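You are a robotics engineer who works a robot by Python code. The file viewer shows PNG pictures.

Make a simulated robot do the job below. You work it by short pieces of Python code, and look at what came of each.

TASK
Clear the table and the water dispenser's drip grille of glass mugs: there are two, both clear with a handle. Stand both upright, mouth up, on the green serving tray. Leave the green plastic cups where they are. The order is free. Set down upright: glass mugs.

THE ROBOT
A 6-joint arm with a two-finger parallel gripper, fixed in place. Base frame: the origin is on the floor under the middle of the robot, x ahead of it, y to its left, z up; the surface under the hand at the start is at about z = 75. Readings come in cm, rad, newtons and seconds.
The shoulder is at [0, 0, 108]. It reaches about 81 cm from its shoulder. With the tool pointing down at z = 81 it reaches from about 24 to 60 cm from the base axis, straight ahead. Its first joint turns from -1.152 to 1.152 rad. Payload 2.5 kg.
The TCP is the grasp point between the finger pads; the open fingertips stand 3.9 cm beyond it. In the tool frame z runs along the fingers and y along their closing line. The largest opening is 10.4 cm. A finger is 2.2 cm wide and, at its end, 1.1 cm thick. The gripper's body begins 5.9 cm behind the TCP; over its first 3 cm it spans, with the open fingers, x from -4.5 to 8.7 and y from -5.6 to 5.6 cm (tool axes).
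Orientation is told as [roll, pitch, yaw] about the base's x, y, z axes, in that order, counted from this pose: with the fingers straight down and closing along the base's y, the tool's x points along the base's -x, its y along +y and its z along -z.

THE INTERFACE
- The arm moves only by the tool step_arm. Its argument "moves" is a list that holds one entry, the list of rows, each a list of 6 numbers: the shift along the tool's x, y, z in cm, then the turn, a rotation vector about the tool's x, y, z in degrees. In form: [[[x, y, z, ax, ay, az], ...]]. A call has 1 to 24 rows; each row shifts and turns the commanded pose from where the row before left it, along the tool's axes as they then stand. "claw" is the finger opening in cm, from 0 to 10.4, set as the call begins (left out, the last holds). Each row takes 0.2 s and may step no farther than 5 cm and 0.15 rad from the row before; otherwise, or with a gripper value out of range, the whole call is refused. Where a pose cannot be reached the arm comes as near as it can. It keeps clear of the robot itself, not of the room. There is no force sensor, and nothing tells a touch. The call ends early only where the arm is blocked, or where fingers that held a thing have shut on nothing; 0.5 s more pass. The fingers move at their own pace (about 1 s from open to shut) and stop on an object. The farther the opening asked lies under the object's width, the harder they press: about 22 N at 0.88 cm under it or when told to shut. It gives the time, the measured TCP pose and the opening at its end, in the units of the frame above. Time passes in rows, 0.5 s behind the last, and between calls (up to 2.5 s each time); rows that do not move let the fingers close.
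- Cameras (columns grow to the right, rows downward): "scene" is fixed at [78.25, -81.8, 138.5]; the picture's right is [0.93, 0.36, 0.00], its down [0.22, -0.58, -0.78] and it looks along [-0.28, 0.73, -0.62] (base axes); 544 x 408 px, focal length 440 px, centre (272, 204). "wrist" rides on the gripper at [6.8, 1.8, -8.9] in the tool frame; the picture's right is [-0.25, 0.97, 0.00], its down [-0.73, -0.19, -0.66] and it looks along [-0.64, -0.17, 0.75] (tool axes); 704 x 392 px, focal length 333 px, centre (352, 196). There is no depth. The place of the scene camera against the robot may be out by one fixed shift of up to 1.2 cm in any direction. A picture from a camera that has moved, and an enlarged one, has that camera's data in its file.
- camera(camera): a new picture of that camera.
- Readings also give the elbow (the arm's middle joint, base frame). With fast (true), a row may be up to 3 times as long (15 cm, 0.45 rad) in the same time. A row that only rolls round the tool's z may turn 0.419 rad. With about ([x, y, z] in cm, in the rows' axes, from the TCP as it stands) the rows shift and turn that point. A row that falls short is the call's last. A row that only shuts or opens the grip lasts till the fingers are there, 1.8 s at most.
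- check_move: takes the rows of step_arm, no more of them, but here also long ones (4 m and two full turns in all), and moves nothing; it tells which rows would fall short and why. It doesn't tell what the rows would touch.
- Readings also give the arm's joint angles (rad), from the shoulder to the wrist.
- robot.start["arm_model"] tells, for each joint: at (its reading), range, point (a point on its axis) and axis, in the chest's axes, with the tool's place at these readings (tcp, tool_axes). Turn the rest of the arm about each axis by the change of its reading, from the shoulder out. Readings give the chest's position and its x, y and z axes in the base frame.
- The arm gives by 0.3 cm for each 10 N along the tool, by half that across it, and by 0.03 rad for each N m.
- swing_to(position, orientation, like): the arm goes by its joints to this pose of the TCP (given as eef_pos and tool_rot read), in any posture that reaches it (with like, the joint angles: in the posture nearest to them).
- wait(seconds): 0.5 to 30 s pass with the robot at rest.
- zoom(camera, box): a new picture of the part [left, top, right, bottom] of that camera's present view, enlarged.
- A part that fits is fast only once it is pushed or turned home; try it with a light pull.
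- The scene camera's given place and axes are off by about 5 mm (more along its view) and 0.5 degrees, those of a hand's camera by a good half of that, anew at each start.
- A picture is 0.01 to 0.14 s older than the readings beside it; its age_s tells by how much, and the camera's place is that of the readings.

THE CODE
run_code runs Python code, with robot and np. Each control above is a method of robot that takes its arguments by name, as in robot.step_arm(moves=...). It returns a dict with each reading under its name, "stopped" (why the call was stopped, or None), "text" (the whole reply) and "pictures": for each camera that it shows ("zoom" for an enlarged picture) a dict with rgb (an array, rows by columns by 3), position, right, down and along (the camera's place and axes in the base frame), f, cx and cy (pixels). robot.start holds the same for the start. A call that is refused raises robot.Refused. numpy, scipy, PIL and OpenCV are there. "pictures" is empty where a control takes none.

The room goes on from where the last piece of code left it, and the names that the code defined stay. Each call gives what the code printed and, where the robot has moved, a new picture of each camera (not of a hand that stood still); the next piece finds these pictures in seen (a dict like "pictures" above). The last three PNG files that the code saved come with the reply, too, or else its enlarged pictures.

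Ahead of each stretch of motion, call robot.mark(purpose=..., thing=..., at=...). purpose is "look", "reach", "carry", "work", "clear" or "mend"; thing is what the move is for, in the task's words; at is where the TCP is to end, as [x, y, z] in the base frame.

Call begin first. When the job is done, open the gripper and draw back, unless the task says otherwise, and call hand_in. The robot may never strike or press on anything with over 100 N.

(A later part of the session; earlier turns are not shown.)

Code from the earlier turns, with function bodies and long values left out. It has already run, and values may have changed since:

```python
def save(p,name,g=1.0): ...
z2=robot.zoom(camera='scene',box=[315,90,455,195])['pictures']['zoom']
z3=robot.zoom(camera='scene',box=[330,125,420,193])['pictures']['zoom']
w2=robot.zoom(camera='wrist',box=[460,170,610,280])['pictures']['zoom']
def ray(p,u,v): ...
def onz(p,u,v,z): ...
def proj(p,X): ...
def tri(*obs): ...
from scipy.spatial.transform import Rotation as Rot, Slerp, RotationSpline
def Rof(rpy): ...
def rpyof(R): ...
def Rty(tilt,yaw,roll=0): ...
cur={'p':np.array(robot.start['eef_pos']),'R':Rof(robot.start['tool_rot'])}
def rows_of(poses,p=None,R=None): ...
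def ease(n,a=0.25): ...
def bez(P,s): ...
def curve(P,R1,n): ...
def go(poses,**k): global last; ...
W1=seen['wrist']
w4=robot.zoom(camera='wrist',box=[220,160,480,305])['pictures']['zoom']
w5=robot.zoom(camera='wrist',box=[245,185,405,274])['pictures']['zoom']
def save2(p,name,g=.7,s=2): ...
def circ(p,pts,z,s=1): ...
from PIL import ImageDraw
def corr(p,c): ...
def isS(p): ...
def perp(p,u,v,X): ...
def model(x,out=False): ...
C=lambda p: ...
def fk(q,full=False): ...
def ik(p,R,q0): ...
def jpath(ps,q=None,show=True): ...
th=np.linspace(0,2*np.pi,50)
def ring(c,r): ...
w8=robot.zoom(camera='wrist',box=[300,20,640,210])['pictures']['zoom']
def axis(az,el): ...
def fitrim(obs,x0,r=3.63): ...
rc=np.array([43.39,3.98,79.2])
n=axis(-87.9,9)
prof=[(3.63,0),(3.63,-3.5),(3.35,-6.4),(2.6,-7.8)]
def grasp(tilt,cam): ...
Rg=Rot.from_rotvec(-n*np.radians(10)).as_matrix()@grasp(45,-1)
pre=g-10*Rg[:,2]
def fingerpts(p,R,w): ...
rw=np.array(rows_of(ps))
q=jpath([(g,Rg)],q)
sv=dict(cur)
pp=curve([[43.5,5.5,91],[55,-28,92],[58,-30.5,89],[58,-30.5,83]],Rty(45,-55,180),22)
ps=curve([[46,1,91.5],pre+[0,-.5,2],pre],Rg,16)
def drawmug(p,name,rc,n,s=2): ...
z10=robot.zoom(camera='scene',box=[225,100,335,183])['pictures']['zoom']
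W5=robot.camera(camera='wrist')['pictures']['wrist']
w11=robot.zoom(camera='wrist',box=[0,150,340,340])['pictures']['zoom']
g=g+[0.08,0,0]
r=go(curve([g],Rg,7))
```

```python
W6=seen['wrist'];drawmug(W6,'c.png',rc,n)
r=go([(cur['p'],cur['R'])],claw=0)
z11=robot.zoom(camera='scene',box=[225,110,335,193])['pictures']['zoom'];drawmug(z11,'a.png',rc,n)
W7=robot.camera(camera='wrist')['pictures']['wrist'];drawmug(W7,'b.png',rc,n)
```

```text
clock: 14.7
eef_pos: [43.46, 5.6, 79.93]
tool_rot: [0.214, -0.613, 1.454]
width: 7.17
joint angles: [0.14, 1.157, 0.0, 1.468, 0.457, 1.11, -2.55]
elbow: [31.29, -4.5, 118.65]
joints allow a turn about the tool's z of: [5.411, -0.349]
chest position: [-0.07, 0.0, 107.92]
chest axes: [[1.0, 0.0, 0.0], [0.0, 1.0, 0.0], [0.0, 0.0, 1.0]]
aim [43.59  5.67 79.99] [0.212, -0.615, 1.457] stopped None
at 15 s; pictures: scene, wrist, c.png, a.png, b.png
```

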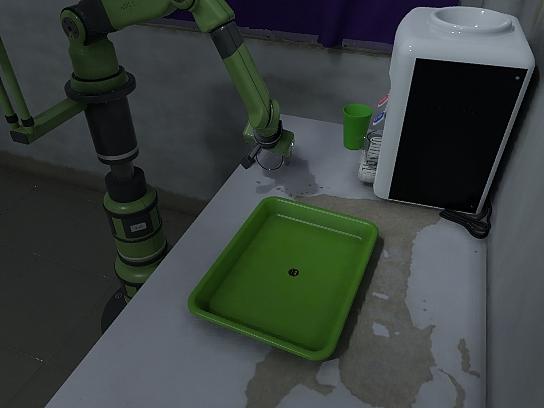

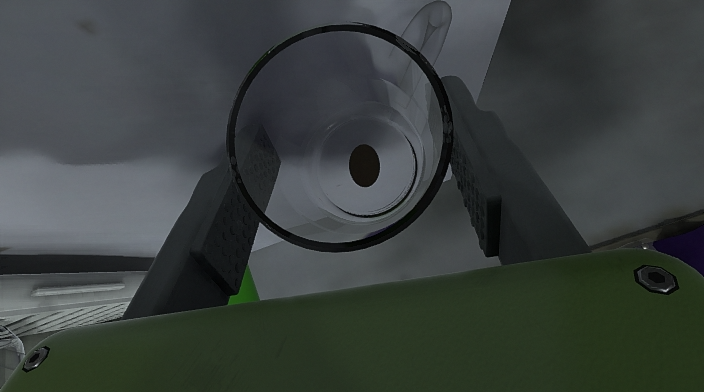

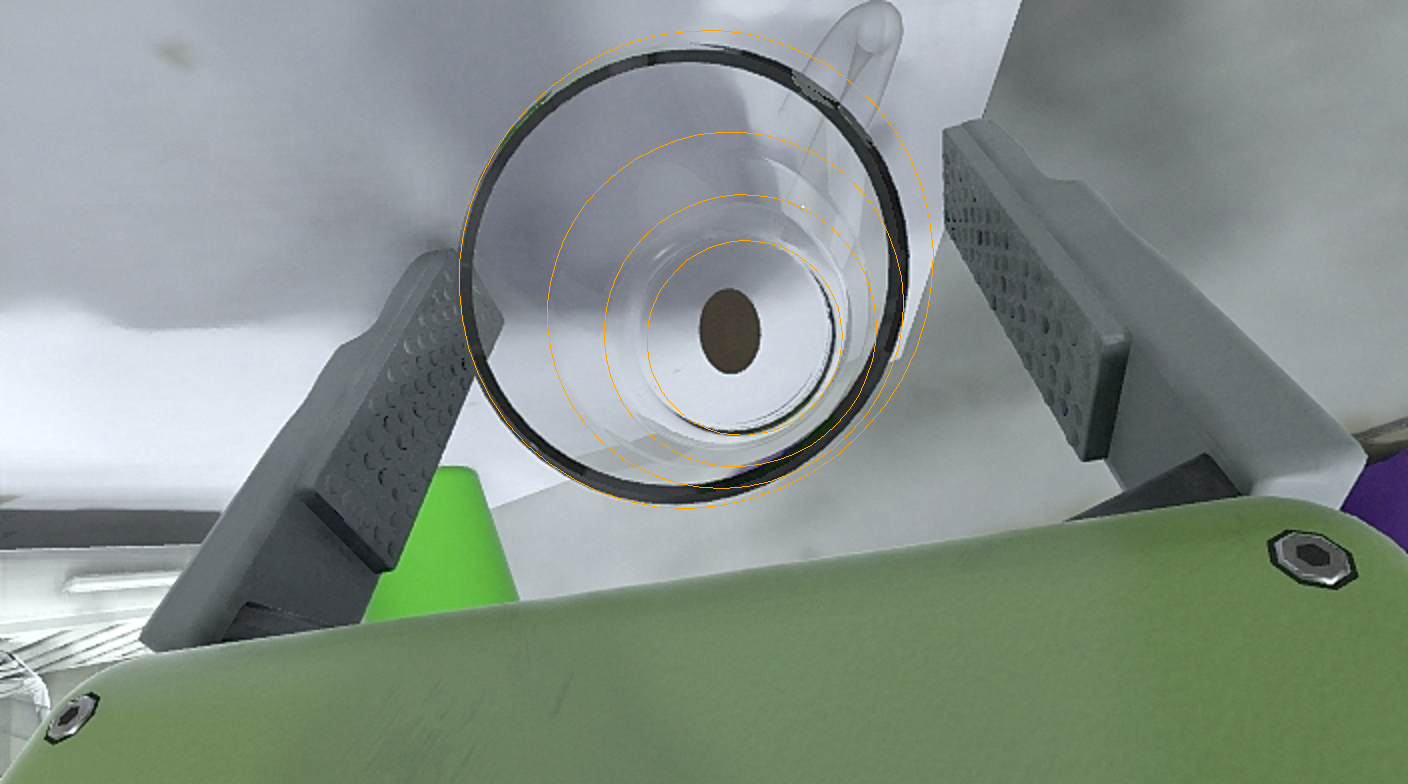

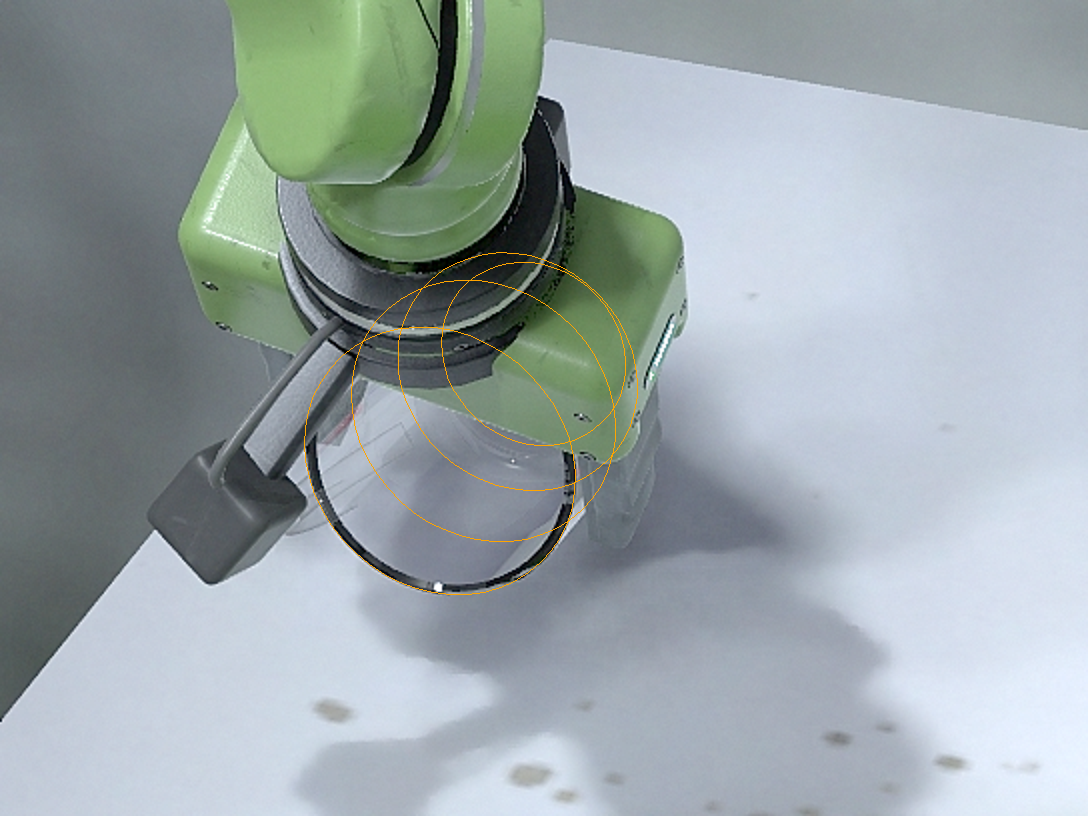

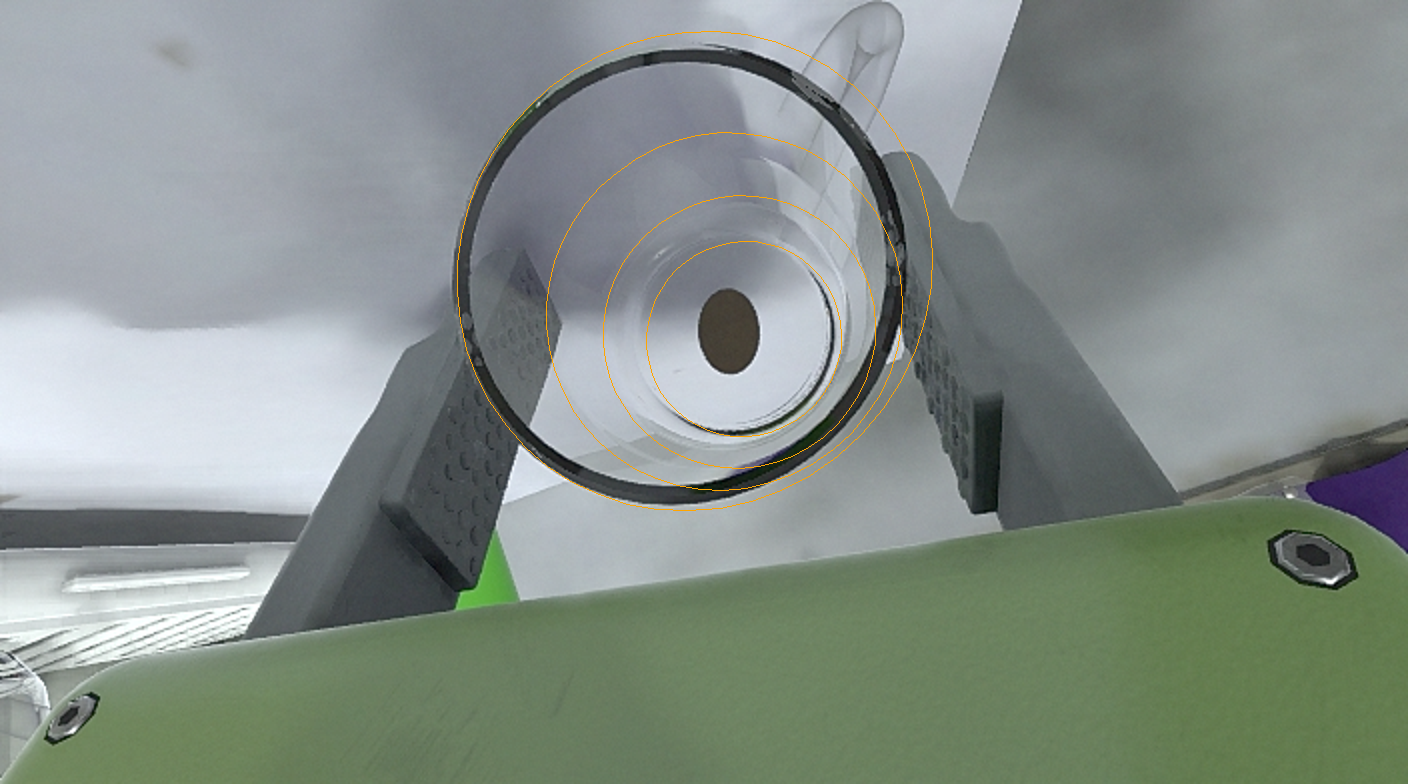

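```python
robot.mark(purpose='mend',thing='glass mug lying on the table',at=(g+[0,0,2.5]).tolist())
r=go(curve([g+[0,0,2.5]],Rg,4))
W8=robot.camera(camera='wrist')['pictures']['wrist'];save2(W8,'b.png')
z12=robot.zoom(camera='scene',box=[225,110,335,193])['pictures']['zoom'];drawmug(z12,'a.png',rc+[0,0,2.5],n)
```

```text
clock: 15.8
eef_pos: [43.62, 5.64, 82.52]
tool_rot: [0.214, -0.613, 1.454]
width: 7.17
joint angles: [0.138, 1.093, 0.0, 1.496, 0.429, 1.141, -2.529]
elbow: [30.29, -3.88, 120.7]
joints allow a turn about the tool's z of: [5.411, -0.349]
chest position: [-0.07, 0.0, 107.92]
chest axes: [[1.0, 0.0, 0.0], [0.0, 1.0, 0.0], [0.0, 0.0, 1.0]]
aim [43.59  5.67 82.49] [0.212, -0.615, 1.457] stopped None
at 16 s; pictures: scene, wrist, b.png, a.png
```

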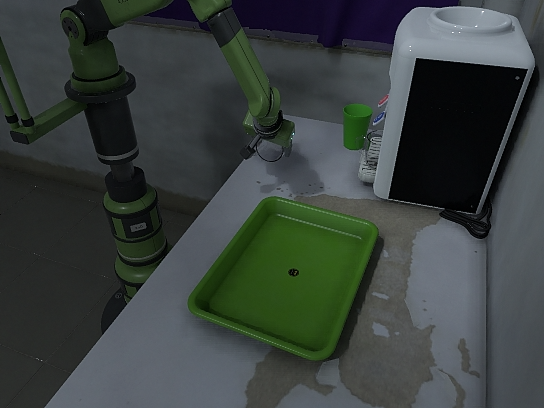

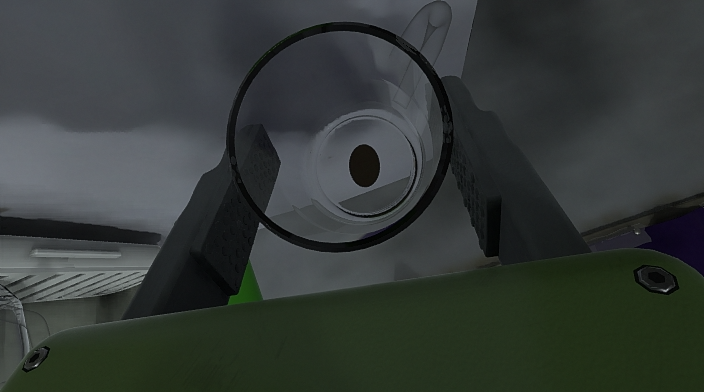

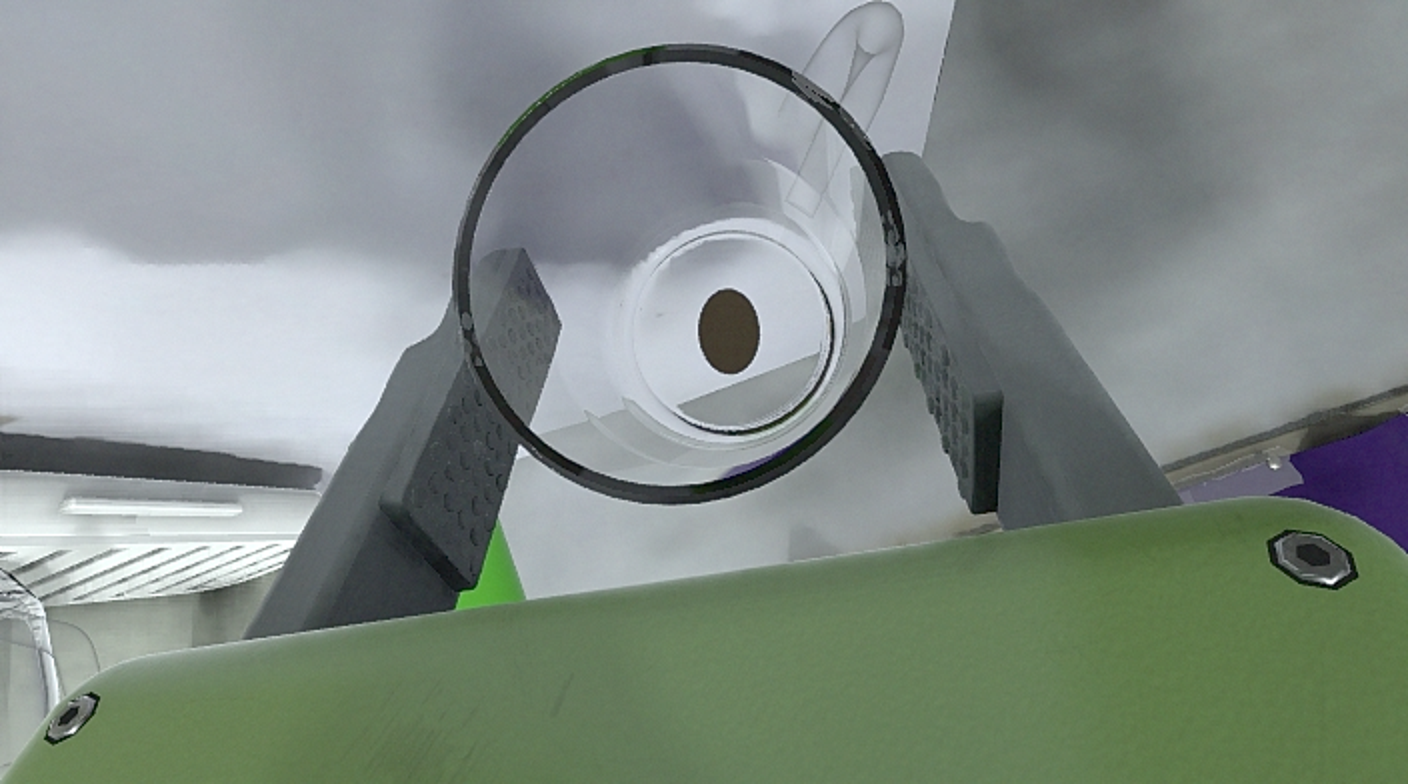

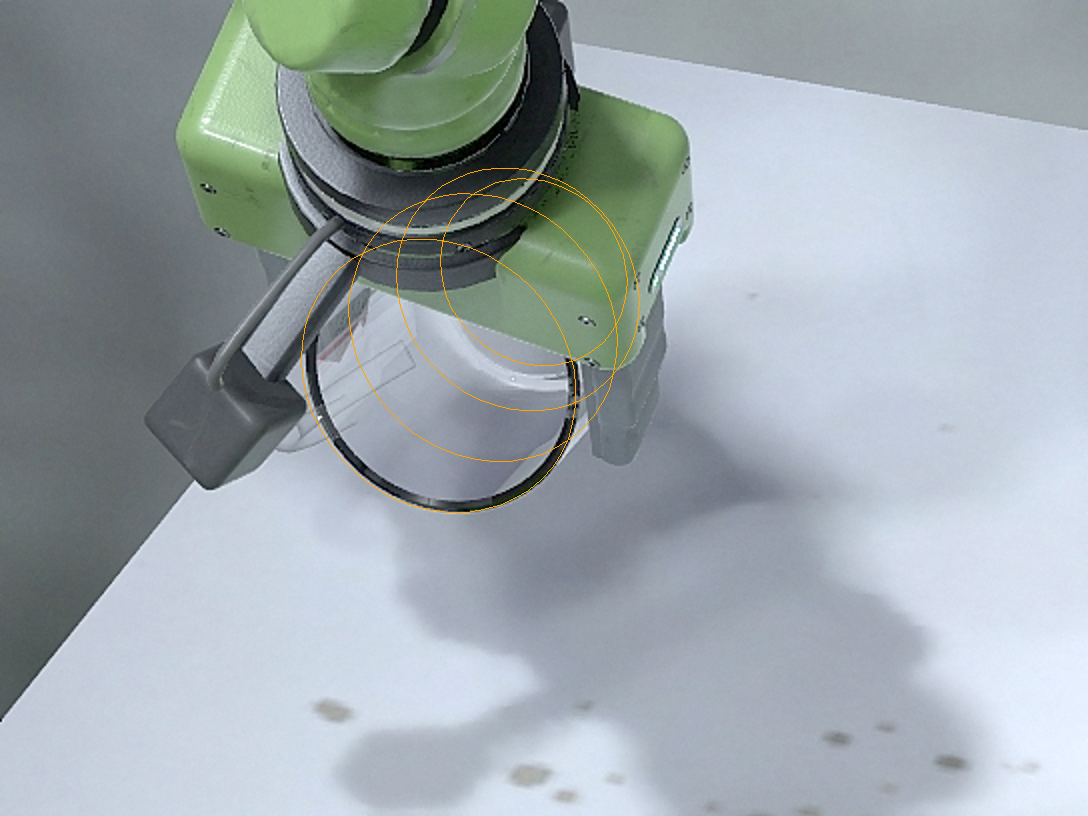

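```python
rimw=[(453,272),(680,43),(906,268),(672,505),(535,100),(500,140),(826,97),(872,148),(888,360),(820,452),(540,460),(470,366),(600,494),(750,491)]
fx,e=fitrim([(W8,rimw,2)],np.r_[rc+[0,0,2.5],-88,9],r=3.6);print(fx,e)
P=np.array(last['eef_pos']);Q=Rof(last['tool_rot'])
rt=Q.T@(fx[:3]-P);nt=Q.T@axis(*fx[3:]);print(rt,nt)
o,d=ray(C(W8),729/2,331.5/2);nn_=axis(*fx[3:]);X=o+d*((fx[:3]-7.1*nn_-o)@nn_)/(d@nn_);n2=(fx[:3]-X)/np.linalg.norm(fx[:3]-X);print(Q.T@n2)
def mugpts(p,R,rt,nt):
    a=np.cross(nt,[0,1,0]);a/=np.linalg.norm(a);b=np.cross(nt,a)
    return p+np.vstack([rt+h*nt+r_*(np.outer(np.cos(th),a)+np.outer(np.sin(th),b)) for r_,h in prof])@R.T
Rp1=Rty(45,-52,180)
p1=np.array([58.5,-31,83.2])
ps=curve([[43.6,5.6,89.5],[53,-24,90],[58.5,-31,87],p1],Rp1,24)
for p,R in ps:
    M=mugpts(p,R,rt,nt);print(p,M.min(0))
print(robot.check_move(moves=[rows_of(ps)])['text'],jpath(ps,show=False))
```

```text
[ 43.69   4.48  81.65 -87.97  13.15] 0.011389417245686735
[ 1.43 -0.21  0.01] [ 0.66  0.01 -0.75]
[ 0.69 -0.   -0.72]
[43.59  5.66 82.62] [39.91  3.65 77.02]
[43.61  5.6  83.  ] [39.92  3.51 77.32]
[43.69  5.37 83.59] [39.99  3.13 77.78]
[43.88  4.76 84.36] [40.19  2.34 78.38]
[44.27  3.57 85.23] [40.57  0.92 79.05]
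[44.93  1.61 86.13] [41.21 -1.31 79.74]
[45.83 -1.02 86.92] [42.08 -4.23 80.27]
[46.88 -4.01 87.52] [43.12 -7.48 80.57]
[48.04 -7.22 87.94] [ 44.29 -10.92  80.74]
[ 49.27 -10.52  88.19] [ 45.55 -14.42  80.78]
[ 50.53 -13.79  88.28] [ 46.85 -17.87  80.72]
[ 51.78 -16.93  88.23] [ 48.18 -21.17  80.55]
[ 53.   -19.87  88.05] [ 49.48 -24.23  80.29]
[ 54.15 -22.53  87.74] [ 50.74 -26.98  79.97]
[ 55.21 -24.86  87.33] [ 51.93 -29.37  79.58]
[ 56.16 -26.83  86.82] [ 52.99 -31.37  79.14]
[ 56.97 -28.41  86.22] [ 53.89 -32.96  78.67]
[ 57.62 -29.6   85.55] [ 54.65 -34.13  78.16]
[ 58.07 -30.35  84.88] [ 55.18 -34.83  77.68]
[ 58.32 -30.75  84.3 ] [ 55.49 -35.18  77.28]
[ 58.44 -30.92  83.82] [ 55.61 -35.3   76.9 ]
[ 58.49 -30.99  83.48] [ 55.66 -35.4   76.55]
[ 58.5  -31.    83.27] [ 55.67 -35.45  76.32]
[ 58.5 -31.   83.2] [ 55.67 -35.46  76.24]
every row is in reach [ 0.37  1.26  0.    1.1  -1.51  0.43 -1.47]
at 16 s; pictures: scene, wrist
```

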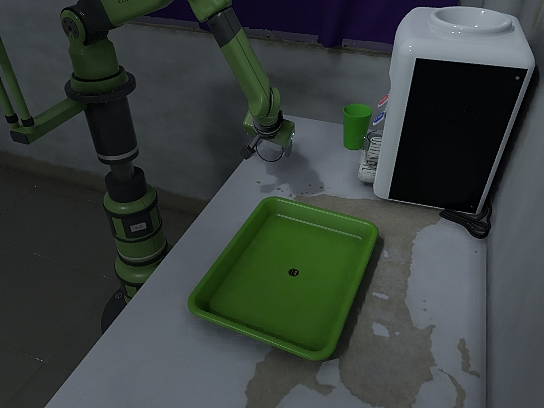

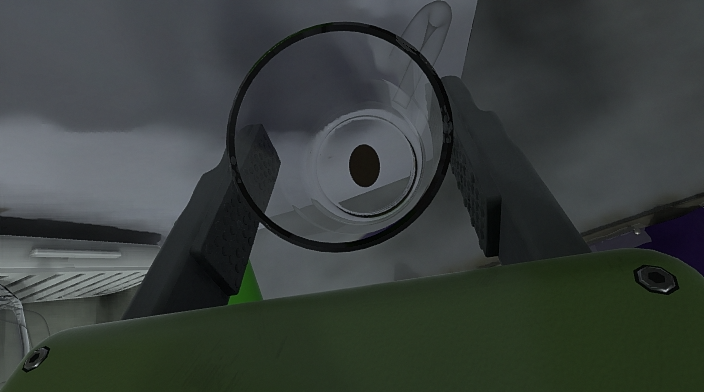

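```python
Rp1=Rty(44,-52,180)
p1=np.array([58.5,-31,83.5])
ps=curve([[43.6,5.6,90.5],[53,-24,90],[58.5,-31,87],p1],Rp1,24)
robot.mark(purpose='carry',thing='glass mug from the table',at=[58.5,-31,82])
r=go(ps)
P=np.array(last['eef_pos']);Q=Rof(last['tool_rot'])
W9=robot.camera(camera='wrist')['pictures']['wrist'];save2(W9,'b.png')
z13=robot.zoom(camera='scene',box=[225,220,335,303])['pictures']['zoom'];save2(z13,'a.png')
```

```text
clock: 21.1
eef_pos: [58.37, -30.99, 83.54]
tool_rot: [-0.004, 0.769, 2.233]
width: 7.17
joint angles: [0.375, 1.255, 0.0, 1.103, -1.449, 0.426, -1.524]
elbow: [30.28, -11.64, 115.57]
joints allow a turn about the tool's z of: [4.538, -1.396]
chest position: [-0.07, 0.0, 107.92]
chest axes: [[1.0, 0.0, 0.0], [0.0, 1.0, 0.0], [0.0, 0.0, 1.0]]
aim [ 58.5 -31.   83.5] [0.0, 0.768, 2.234] stopped None
at 21 s; pictures: scene, wrist, b.png, a.png
```

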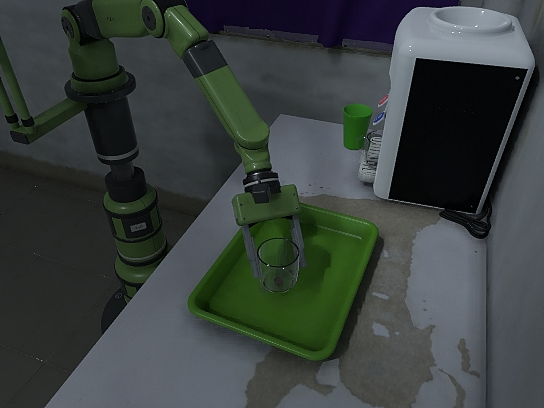

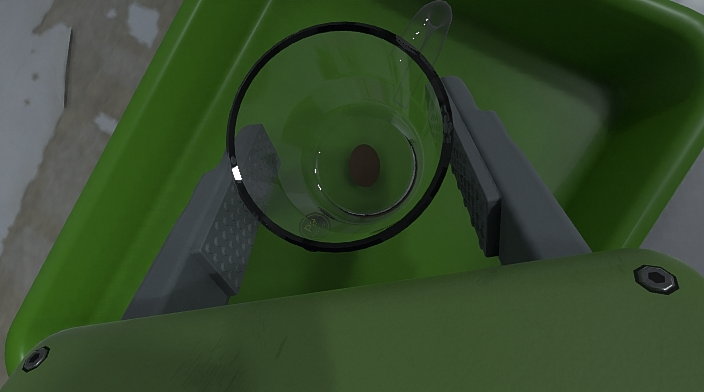

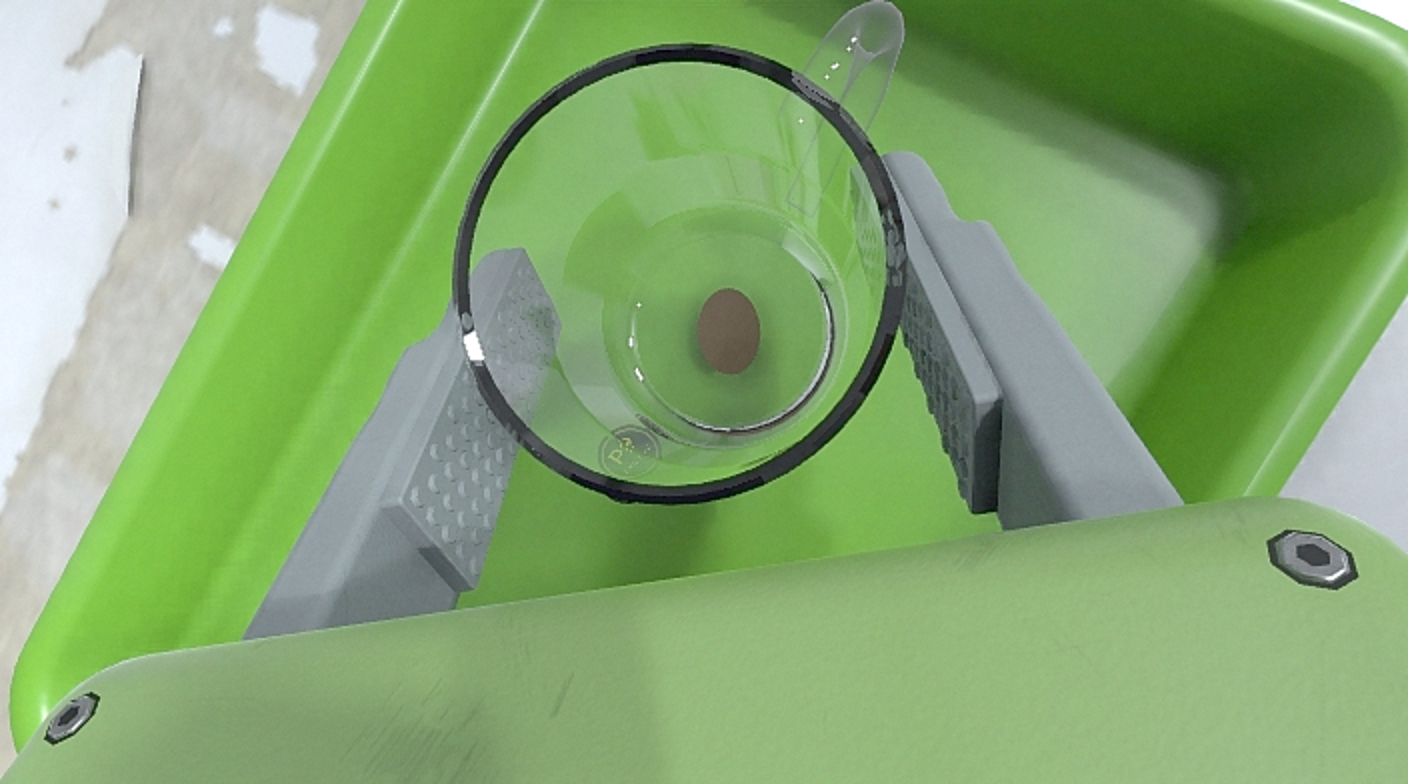

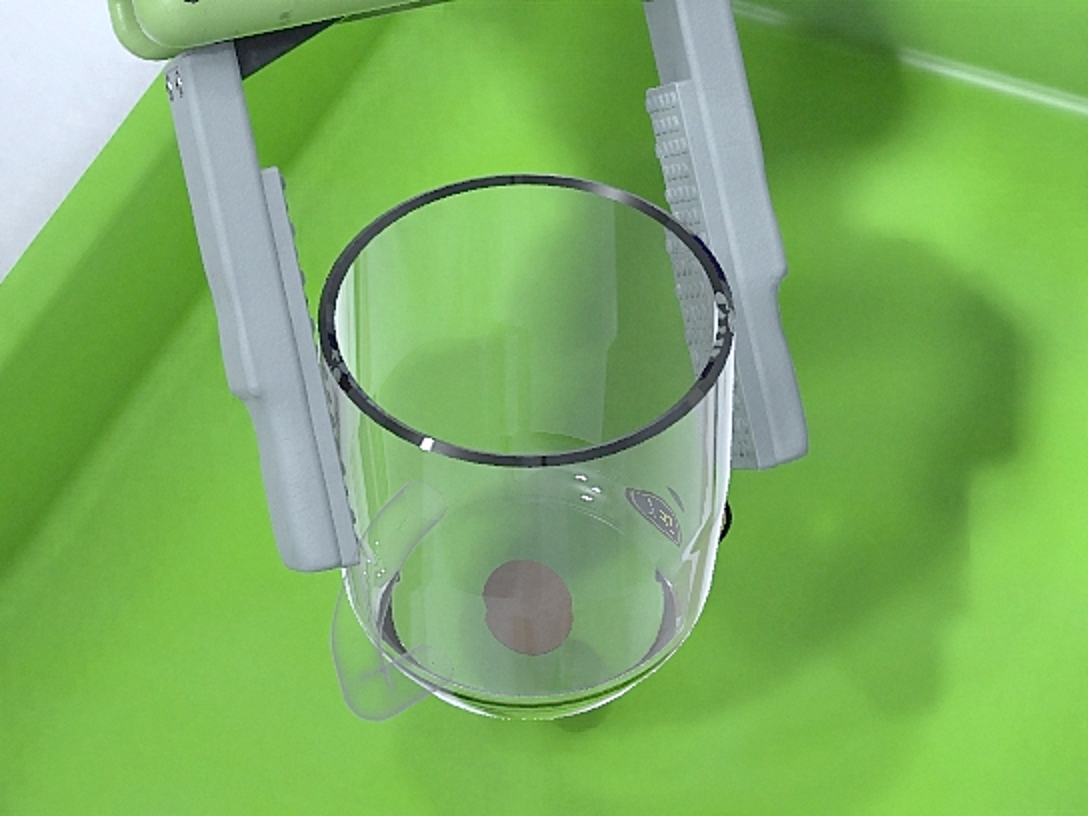

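```python
rs=[(318,322),(734,315),(525,173),(530,467),(422,450),(585,181),(630,197),(700,238),(335,380)]
print(fitrim([(z13,rs,2)],[59,-32,84.5,-52,85],r=3.61))
fx,e=fitrim([(z13,rs,2),(W9,rimw,2)],[59,-32,84.5,-52,85],r=3.58);print(fx,e)
print(fitrim([(W9,rimw,2)],[59,-32,84.5,-52,85],r=3.58))
print('disc',tri((C(z13),528/2,607/2),(C(W9),729/2,331.5/2)))
print(circ(C(z13),rs,84.6,2),circ(C(z13),rs,85,2))
print('tips',proj(C(z13),P+np.array([[1.1,3.585,3.9],[1.1,-3.585,3.9],[-1.1,3.585,3.9],[-1.1,-3.585,3.9]])@Q.T)*2)
```

```text
(array([ 59.18, -32.39,  85.2 , -18.08,  90.64]), np.float64(0.02307985795553108))
[ 59.03 -31.53  84.38  14.5   98.79] 0.12084384239610403
(array([ 59.19, -31.37,  84.57, -34.01,  93.13]), np.float64(0.011325848328197007))
disc (array([ 59.15, -31.54,  76.87]), [array([ 5.7, -1.2]), array([ 4.1, -0.1])])
[ 58.96 -31.82   3.64   0.03] [ 59.1  -32.2    3.62   0.03]
tips [[375.25 583.86]
 [763.19 490.85]
 [352.46 577.99]
 [730.35 487.62]]
at 21 s; pictures: none, as the robot has not moved
```

```python
r=go(curve([[58.5,-31,81.45]],Rp1,5))
W10=robot.camera(camera='wrist')['pictures']['wrist'];save2(W10,'b.png')
z14=robot.zoom(camera='scene',box=[225,220,335,303])['pictures']['zoom'];save2(z14,'a.png')
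```

```text
clock: 22.4
eef_pos: [58.49, -30.88, 81.56]
tool_rot: [-0.004, 0.769, 2.233]
width: 7.17
joint angles: [0.375, 1.3, 0.0, 1.079, -1.504, 0.421, -1.461]
elbow: [30.31, -11.93, 114.17]
joints allow a turn about the tool's z of: [4.538, -1.571]
chest position: [-0.07, 0.0, 107.92]
chest axes: [[1.0, 0.0, 0.0], [0.0, 1.0, 0.0], [0.0, 0.0, 1.0]]
aim [ 58.5  -31.    81.45] [0.0, 0.768, 2.234] stopped None
at 22 s; pictures: scene, wrist, b.png, a.png
```

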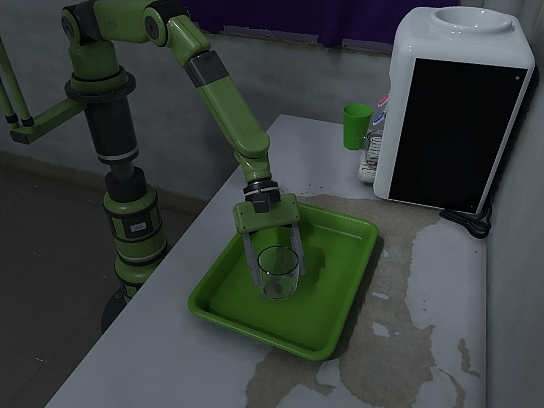

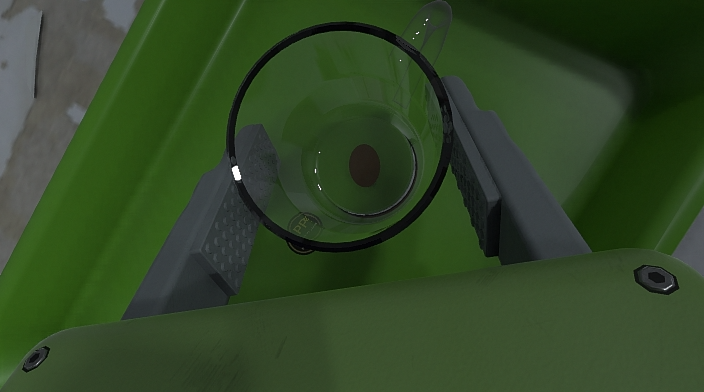

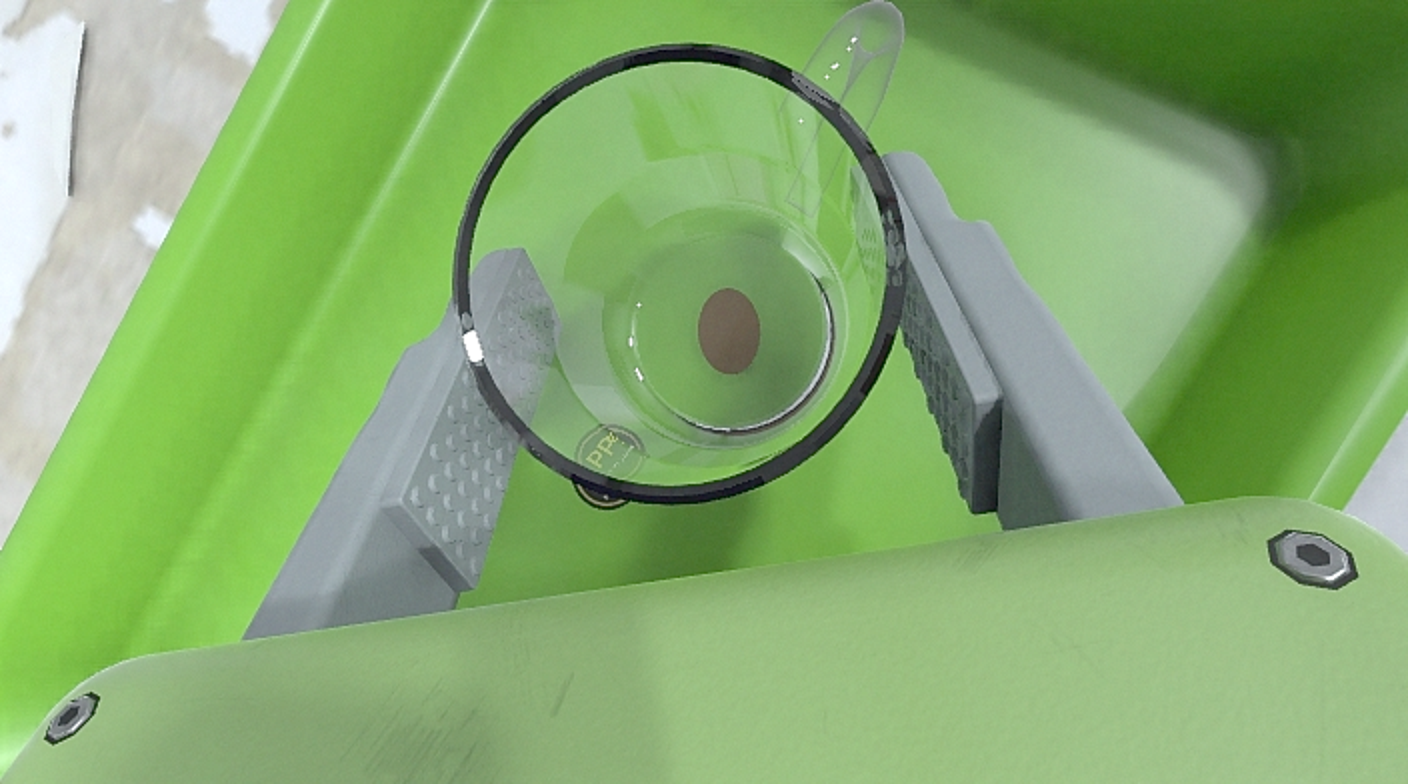

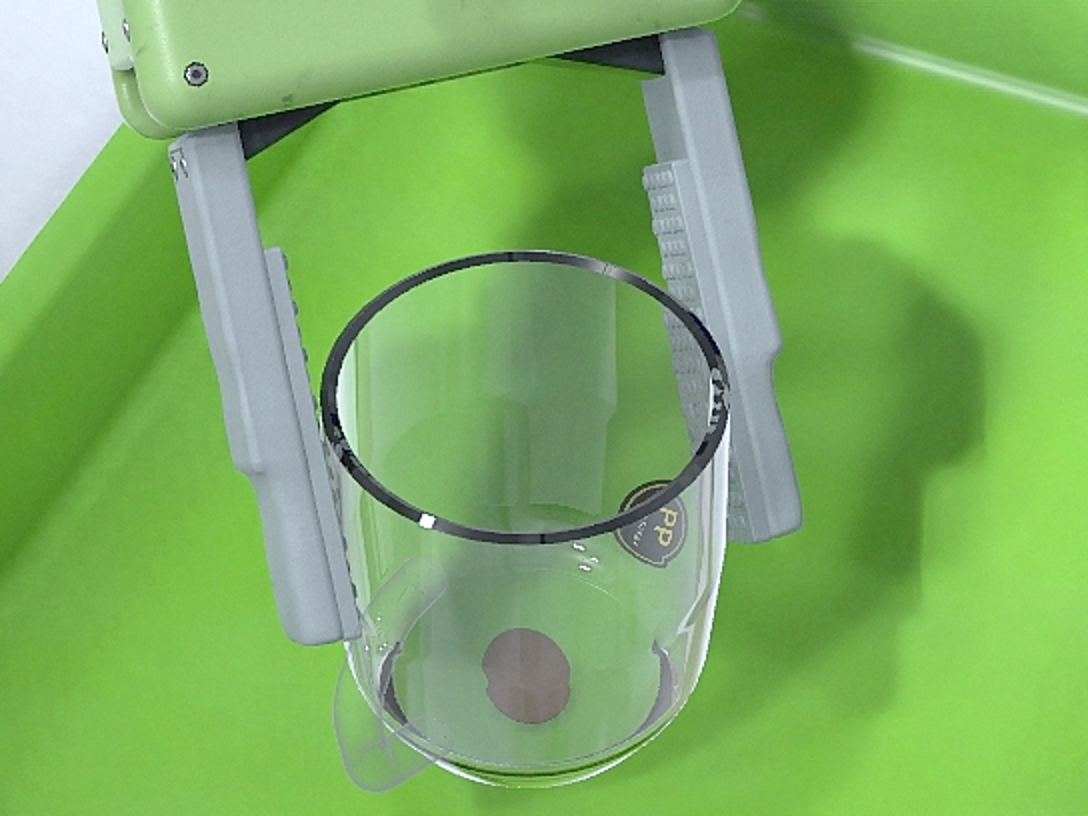

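```python
z15=robot.zoom(camera='scene',box=[335,45,445,128])['pictures']['zoom'];save2(z15,'a.png')
z16=robot.zoom(camera='scene',box=[335,88,425,156])['pictures']['zoom'];save2(z16,'b.png')
w12=robot.zoom(camera='wrist',box=[280,115,460,215])['pictures']['zoom'];save2(w12,'c.png',s=1)
print('disc2',tri((C(w5),340,98),(C(z3),287,236),(C(w11),116,147)))
print('cup',tri((C(W1),452,211),(C(z2),167,79),(C(w11),524,233)))
print('edge',tri((C(w4),174,76.5),(C(w2),232,37),(C(w8),527/2,755/2)))
```

```text
disc2 (array([69.25, 10.13, 79.33]), [array([-1.3, -1.7]), array([ 1.3, -4. ]), array([-1.7, -2.4])])
cup (array([60.71, 24.19, 85.33]), [array([-0. ,  1.1]), array([0.6, 1.6]), array([ 2.2, -0.8])])
edge (array([69.7 ,  5.2 , 75.99]), [array([3.7, 5. ]), array([-4.3, -3.5]), array([-1.1, -2.3])])
at 22 s; pictures: a.png, b.png, c.png
```

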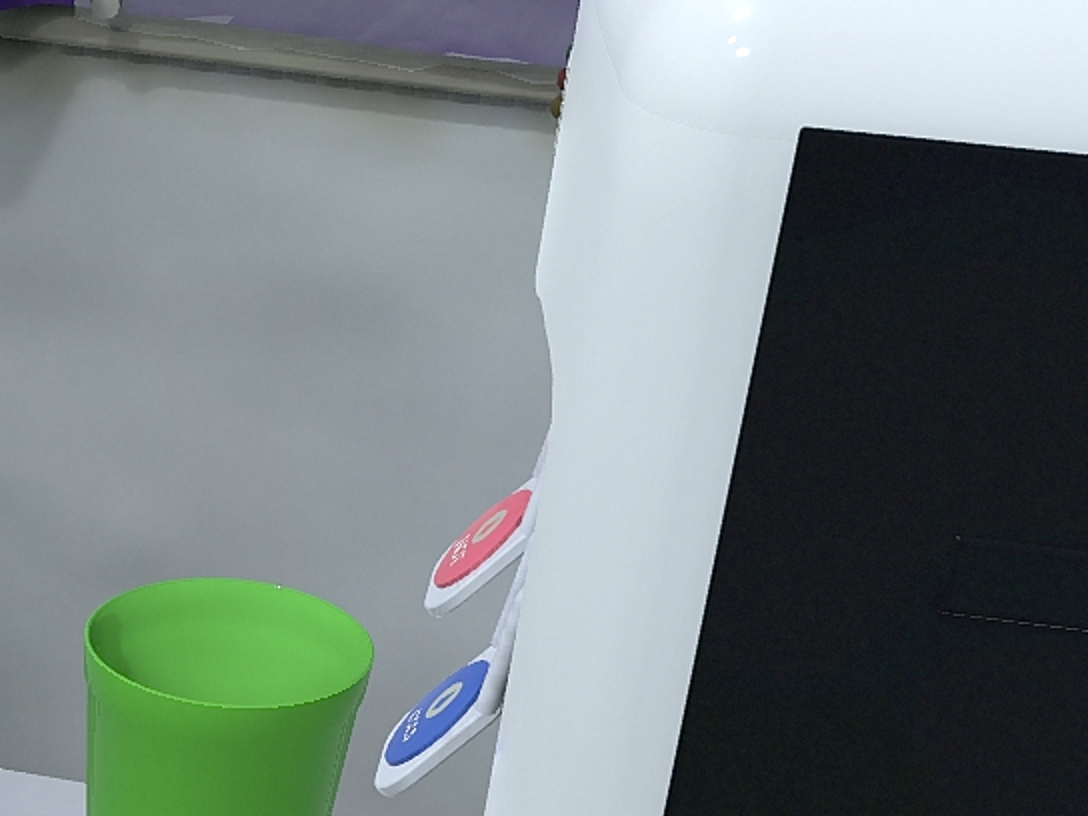

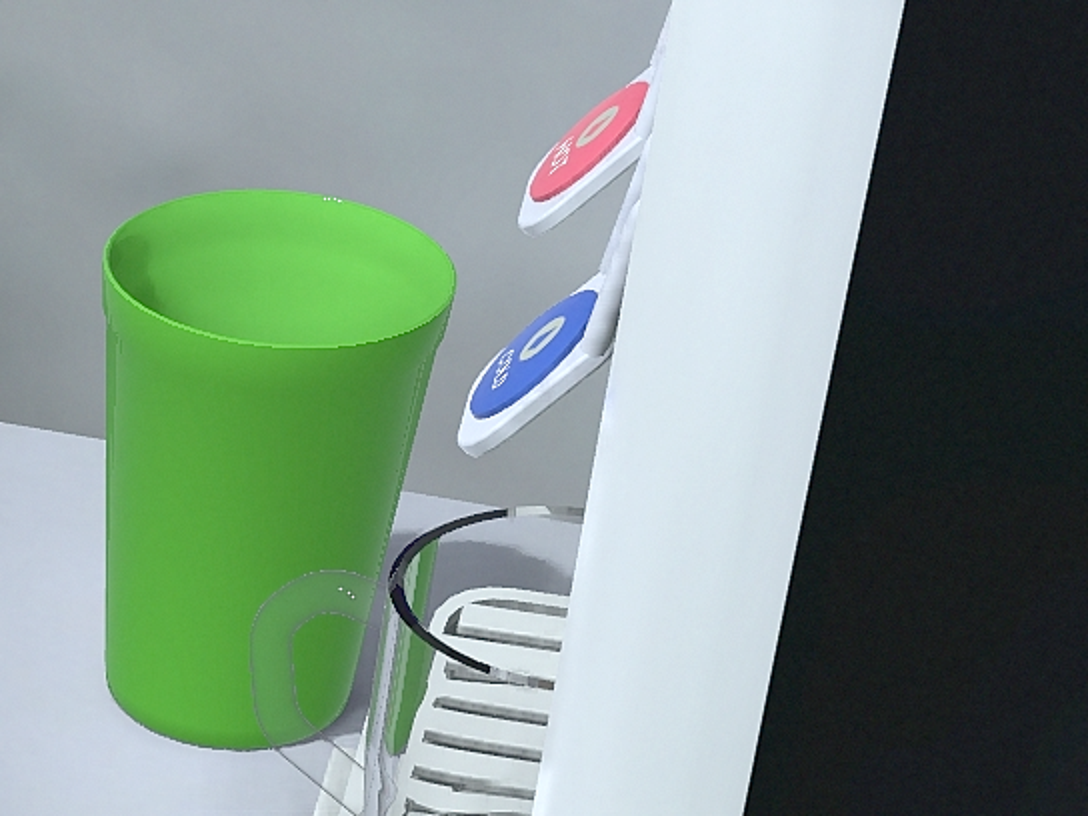

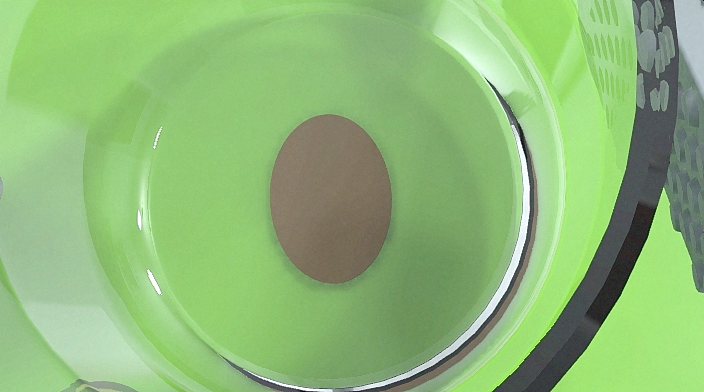

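```python
m2=np.array([69.35,10.15,86.5])
def boxes(w):
    B={'body':([-2.2,-5.6,-11],[2.2,5.6,-5.9]),'motor':([-4.5,-2.5,-11.5],[-2,2.5,-6.5]),'cam':([5.5,0,-12.5],[10,4.5,-7.3]),'fl':([-3.6,-3.6,-22],[3.6,3.6,-10.5])}
    for s,nm in((1,'R'),(-1,'L')):
        for t,z0,z1_,k in((1.1,1.2,3.9,'tip'),(1.7,-5.9,1.2,'fin')):
            a,b=sorted([s*w/2,s*(w/2+t)]);B[k+nm]=([-1.1,a,z0],[1.1,b,z1_])
    return B
fd=np.array([np.cos(.065),np.sin(.065),0]);ld=np.array([-fd[1],fd[0],0]);ez=np.array([0,0,1.])
OB={'pillar':np.array([np.array([69.7,5.1,z])+a*fd-b*ld for z in np.arange(76,105,.25) for a,b in[(0,0),(0,.3),(0,.6),(0,1),(.2,2),(.3,0),(.6,0),(1,0),(2,0),(3,0)]]),
 'cup':np.vstack([ring([60.7,24.2,z],r_) for z,r_ in((85.35,3.9),(83,3.75),(80,3.55))]),
 'mug1':np.vstack([ring([59.2,-31.7,z],3.63) for z in(82.7,81,79)])}
for k,t in(('tapb',[66.85,10,89.5]),('tapr',[66.25,19.63,89.5])):
    OB[k]=np.array([np.array(t)+a*(fd*.72+ez*.69)+b*ld+c*ez for a in np.arange(0,5,.5) for b in np.linspace(-1.8,1.8,9) for c in(-.3,.2)])
hd2=axis(173,0)
OB['mug2']=np.vstack([ring([*m2[:2],z],3.62) for z in np.arange(82,86.6,.5)]+[[m2+r_*hd2+h*ez for r_,h in[(4,-.6),(5,-.6),(6.1,-1.2),(6.5,-2.4),(6.3,-3.5)]]])
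OB['tray']=np.array([[x,y,78.3] for x in np.arange(47,73.5,.5) for y in(-9.8,-11)]+[[x,y,78.3] for y in np.arange(-44,-9.8,.5) for x in(47,48.3)])
def clear(p,R,w,keys=None):
    o={}
    for k,X in OB.items():
        if keys and k not in keys:continue
        L=(X-p)@R;o[k]=min((round(float(np.linalg.norm(np.maximum(0,np.maximum(np.array(a)-L,L-np.array(b))),axis=1).min()),2),nm) for nm,(a,b) in boxes(w).items())
    return o
for tilt in(60,65,70):
  for yaw in(-18,-22,-26):
    R=Rty(tilt,yaw,180);p=m2-2.2*ez-2.5*R[:,2]
    q,e=ik(p,R,[-.3,1.3,0,1.1,-2.3,.7,-.8])
    print(tilt,yaw,clear(p,R,8.8,['pillar','cup','tapb','tapr']),clear(p,R,7.2,['pillar']),q,e)
for tilt in(65,70):
    for yaw in(-35,-45):print(ik(np.array([61,-17.5,81.4]),Rty(tilt,yaw,180),[.2,1.3,0,1.1,-2.3,.7,-.8]),clear(np.array([61,-17.5,81.4]),Rty(tilt,yaw,180),10,['tray','mug1']))
```

```text
60 -18 {'pillar': (0.14, 'tipR'), 'cup': (2.79, 'body'), 'tapb': (2.94, 'finR'), 'tapr': (0.61, 'finL')} {'pillar': (0.14, 'tipR')} [-0.32  1.3   0.    1.1  -2.08  0.66 -1.  ] 0.0
60 -22 {'pillar': (0.46, 'tipR'), 'cup': (2.58, 'body'), 'tapb': (2.95, 'finR'), 'tapr': (0.32, 'finL')} {'pillar': (0.46, 'tipR')} [-0.34  1.33  0.    1.03 -1.94  0.72 -1.11] 0.0
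60 -26 {'pillar': (0.77, 'tipR'), 'cup': (2.47, 'body'), 'tapb': (2.97, 'finR'), 'tapr': (0.01, 'finL')} {'pillar': (0.77, 'tipR')} [-0.36  1.36  0.    0.95 -1.83  0.79 -1.23] 0.0
65 -18 {'pillar': (0.17, 'tipR'), 'cup': (2.14, 'body'), 'tapb': (3.2, 'finR'), 'tapr': (1.17, 'finL')} {'pillar': (0.17, 'tipR')} [-0.33  1.33  0.    1.12 -2.26  0.77 -0.87] 0.0
65 -22 {'pillar': (0.48, 'tipR'), 'cup': (1.82, 'body'), 'tapb': (3.2, 'finR'), 'tapr': (0.93, 'finL')} {'pillar': (0.48, 'tipR')} [-0.35  1.35  0.    1.05 -2.12  0.81 -0.99] 0.0
65 -26 {'pillar': (0.8, 'tipR'), 'cup': (1.64, 'body'), 'tapb': (3.22, 'finR'), 'tapr': (0.58, 'body')} {'pillar': (0.8, 'tipR')} [-0.37  1.39  0.    0.97 -2.    0.87 -1.1 ] 0.0
70 -18 {'pillar': (0.23, 'tipR'), 'cup': (1.52, 'body'), 'tapb': (3.45, 'finR'), 'tapr': (1.75, 'finL')} {'pillar': (0.23, 'tipR')} [-0.34  1.36  0.    1.13 -2.4   0.88 -0.8 ] 0.0
70 -22 {'pillar': (0.53, 'tipR'), 'cup': (1.03, 'body'), 'tapb': (3.45, 'finR'), 'tapr': (1.53, 'body')} {'pillar': (0.53, 'tipR')} [-0.36  1.39  0.    1.05 -2.27  0.92 -0.9 ] 0.0
70 -26 {'pillar': (0.84, 'tipR'), 'cup': (0.77, 'body'), 'tapb': (3.46, 'finR'), 'tapr': (0.95, 'body')} {'pillar': (0.84, 'tipR')} [-0.38  1.42  0.    0.97 -2.14  0.96 -1.02] 0.0
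(array([ 0.15,  1.31,  0.  ,  1.41, -2.76,  0.9 , -0.5 ]), 0.0) {'mug1': (3.48, 'tipR'), 'tray': (1.77, 'motor')}
(array([ 0.09,  1.34,  0.  ,  1.31, -2.43,  0.93, -0.68]), 0.0) {'mug1': (3.45, 'tipR'), 'tray': (1.77, 'motor')}
(array([ 0.14,  1.35,  0.  ,  1.41, -2.84,  1.04, -0.5 ]), 0.0) {'mug1': (3.46, 'tipR'), 'tray': (1.11, 'motor')}
(array([ 0.08,  1.38,  0.  ,  1.3 , -2.53,  1.05, -0.66]), 0.0) {'mug1': (3.41, 'tipR'), 'tray': (1.1, 'motor')}
at 22 s; pictures: none, as the robot has not moved
```

```python
R2=Rty(68,-21,180);g2=m2-2.3*ez-2.7*R2[:,2];pre2=g2-7.5*R2[:,2]
print(g2,pre2,clear(g2,R2,8.6))
from scipy.interpolate import BSpline
def spline(P,R1,n,r0=0,r1=1,a=.25):
    P=np.array([cur['p']]+list(P),float);k=min(3,len(P)-1)
    t=np.r_[[0]*k,np.linspace(0,1,len(P)-k+1),[1]*k];X=BSpline(t,P,k)(np.linspace(0,1,1000))
    L=np.r_[0,np.cumsum(np.linalg.norm(np.diff(X,axis=0),axis=1))];L/=L[-1]
    sl=Slerp([0,1],Rot.from_matrix([cur['R'],R1]));out=[]
    for s in ease(n,a):
        u=np.clip((s-r0)/(r1-r0),0,1);u=u*u*(3-2*u)
        out.append((np.array([np.interp(s,L,X[:,i]) for i in range(3)]),sl(u).as_matrix()))
    return out
p=cur['p'];zt_=Rp1[:,2]
ps=spline([p-5*zt_,p-12*zt_,[52,0,91],[53.5,14.5,90.5],g2-11*R2[:,2],pre2],R2,23,.1,.85)
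rw=np.array(rows_of(ps));print(np.linalg.norm(rw[:,:3],axis=1).max(),np.linalg.norm(rw[:,3:],axis=1).max())
q=np.array(last['joint angles'])
for p_,R in ps:
    q,e=ik(p_,R,q);c=clear(p_,R,8.8);print(p_,q,e,{k:v for k,v in c.items() if v[0]<4})
print(robot.check_move(moves=[rows_of(ps)])['text'])
```

```text
[67.01 11.05 85.21] [60.52 13.54 88.02] {'pillar': (0.61, 'tipR'), 'cup': (1.36, 'body'), 'mug1': (33.78, 'finR'), 'tapb': (3.38, 'finR'), 'tapr': (1.46, 'finL'), 'mug2': (0.68, 'tipL'), 'tray': (15.31, 'tipR')}
3.183693653233552 4.4953525081434424
[ 58.38 -30.85  81.65] [ 0.37  1.3   0.    1.08 -1.49  0.43 -1.48] 0.0 {'mug1': (0.65, 'tipL')}
[ 58.03 -30.39  82.25] [ 0.37  1.27  0.    1.12 -1.53  0.43 -1.43] 0.0 {'mug1': (0.65, 'tipL')}
[ 57.44 -29.62  83.23] [ 0.36  1.22  0.    1.19 -1.59  0.43 -1.36] 0.0 {'mug1': (0.66, 'tipL')}
[ 56.63 -28.49  84.58] [ 0.34  1.16  0.    1.29 -1.66  0.44 -1.28] 0.0 {'mug1': (0.8, 'tipL')}
[ 55.67 -26.84  86.18] [ 0.32  1.09  0.    1.39 -1.73  0.46 -1.2 ] 0.0 {'mug1': (1.8, 'tipR')}
[ 54.69 -24.46  87.76] [ 0.28  1.01  0.    1.51 -1.84  0.48 -1.07] 0.0 {'mug1': (3.76, 'tipR')}
[ 53.94 -21.59  88.9 ] [ 0.23  0.96  0.    1.62 -1.99  0.52 -0.91] 0.0 {}
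[ 53.44 -18.53  89.6 ] [ 0.17  0.92  0.    1.72 -2.15  0.58 -0.76] 0.0 {}
[ 53.08 -15.4   90.06] [ 0.11  0.89  0.    1.8  -2.29  0.66 -0.64] 0.0 {}
[ 52.82 -12.24  90.36] [ 0.04  0.88  0.    1.87 -2.41  0.75 -0.55] 0.0 {}
[52.64 -9.07 90.56] [-0.03  0.88  0.    1.92 -2.51  0.84 -0.49] 0.0 {}
[52.53 -5.89 90.68] [-0.1   0.89  0.    1.96 -2.58  0.94 -0.46] 0.0 {}
[52.48 -2.7  90.75] [-0.17  0.9   0.    1.98 -2.63  1.03 -0.45] 0.0 {}
[52.5   0.48 90.78] [-0.24  0.92  0.    1.99 -2.65  1.1  -0.46] 0.0 {}
[52.63  3.66 90.76] [-0.31  0.94  0.    1.97 -2.64  1.15 -0.48] 0.0 {}
[52.91  6.83 90.69] [-0.38  0.97  0.    1.93 -2.6   1.18 -0.52] 0.0 {}
[53.47  9.96 90.53] [-0.44  1.    0.    1.86 -2.54  1.18 -0.56] 0.0 {}
[54.6  12.73 90.19] [-0.49  1.03  0.    1.76 -2.44  1.15 -0.63] 0.0 {}
[56.49 14.15 89.59] [-0.5   1.08  0.    1.64 -2.38  1.11 -0.69] 0.0 {'cup': (2.79, 'tipL')}
[58.3  14.18 88.93] [-0.48  1.13  0.    1.55 -2.36  1.07 -0.73] 0.0 {'cup': (2.24, 'finL'), 'tapr': (2.44, 'tipL')}
[59.55 13.88 88.43] [-0.46  1.16  0.    1.49 -2.35  1.05 -0.75] 0.0 {'cup': (2.04, 'finL'), 'tapr': (1.65, 'tipL'), 'mug2': (3.32, 'tipR')}
[60.28 13.63 88.12] [-0.45  1.17  0.    1.46 -2.35  1.03 -0.76] 0.0 {'cup': (2.03, 'finL'), 'tapr': (1.58, 'tipL'), 'mug2': (3.0, 'tipR')}
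[60.52 13.54 88.02] [-0.45  1.18  0.    1.45 -2.35  1.03 -0.76] 0.0 {'cup': (2.03, 'finL'), 'tapr': (1.58, 'tipL'), 'mug2': (2.95, 'tipR')}
every row is in reach
at 22 s; pictures: scene, wrist
```

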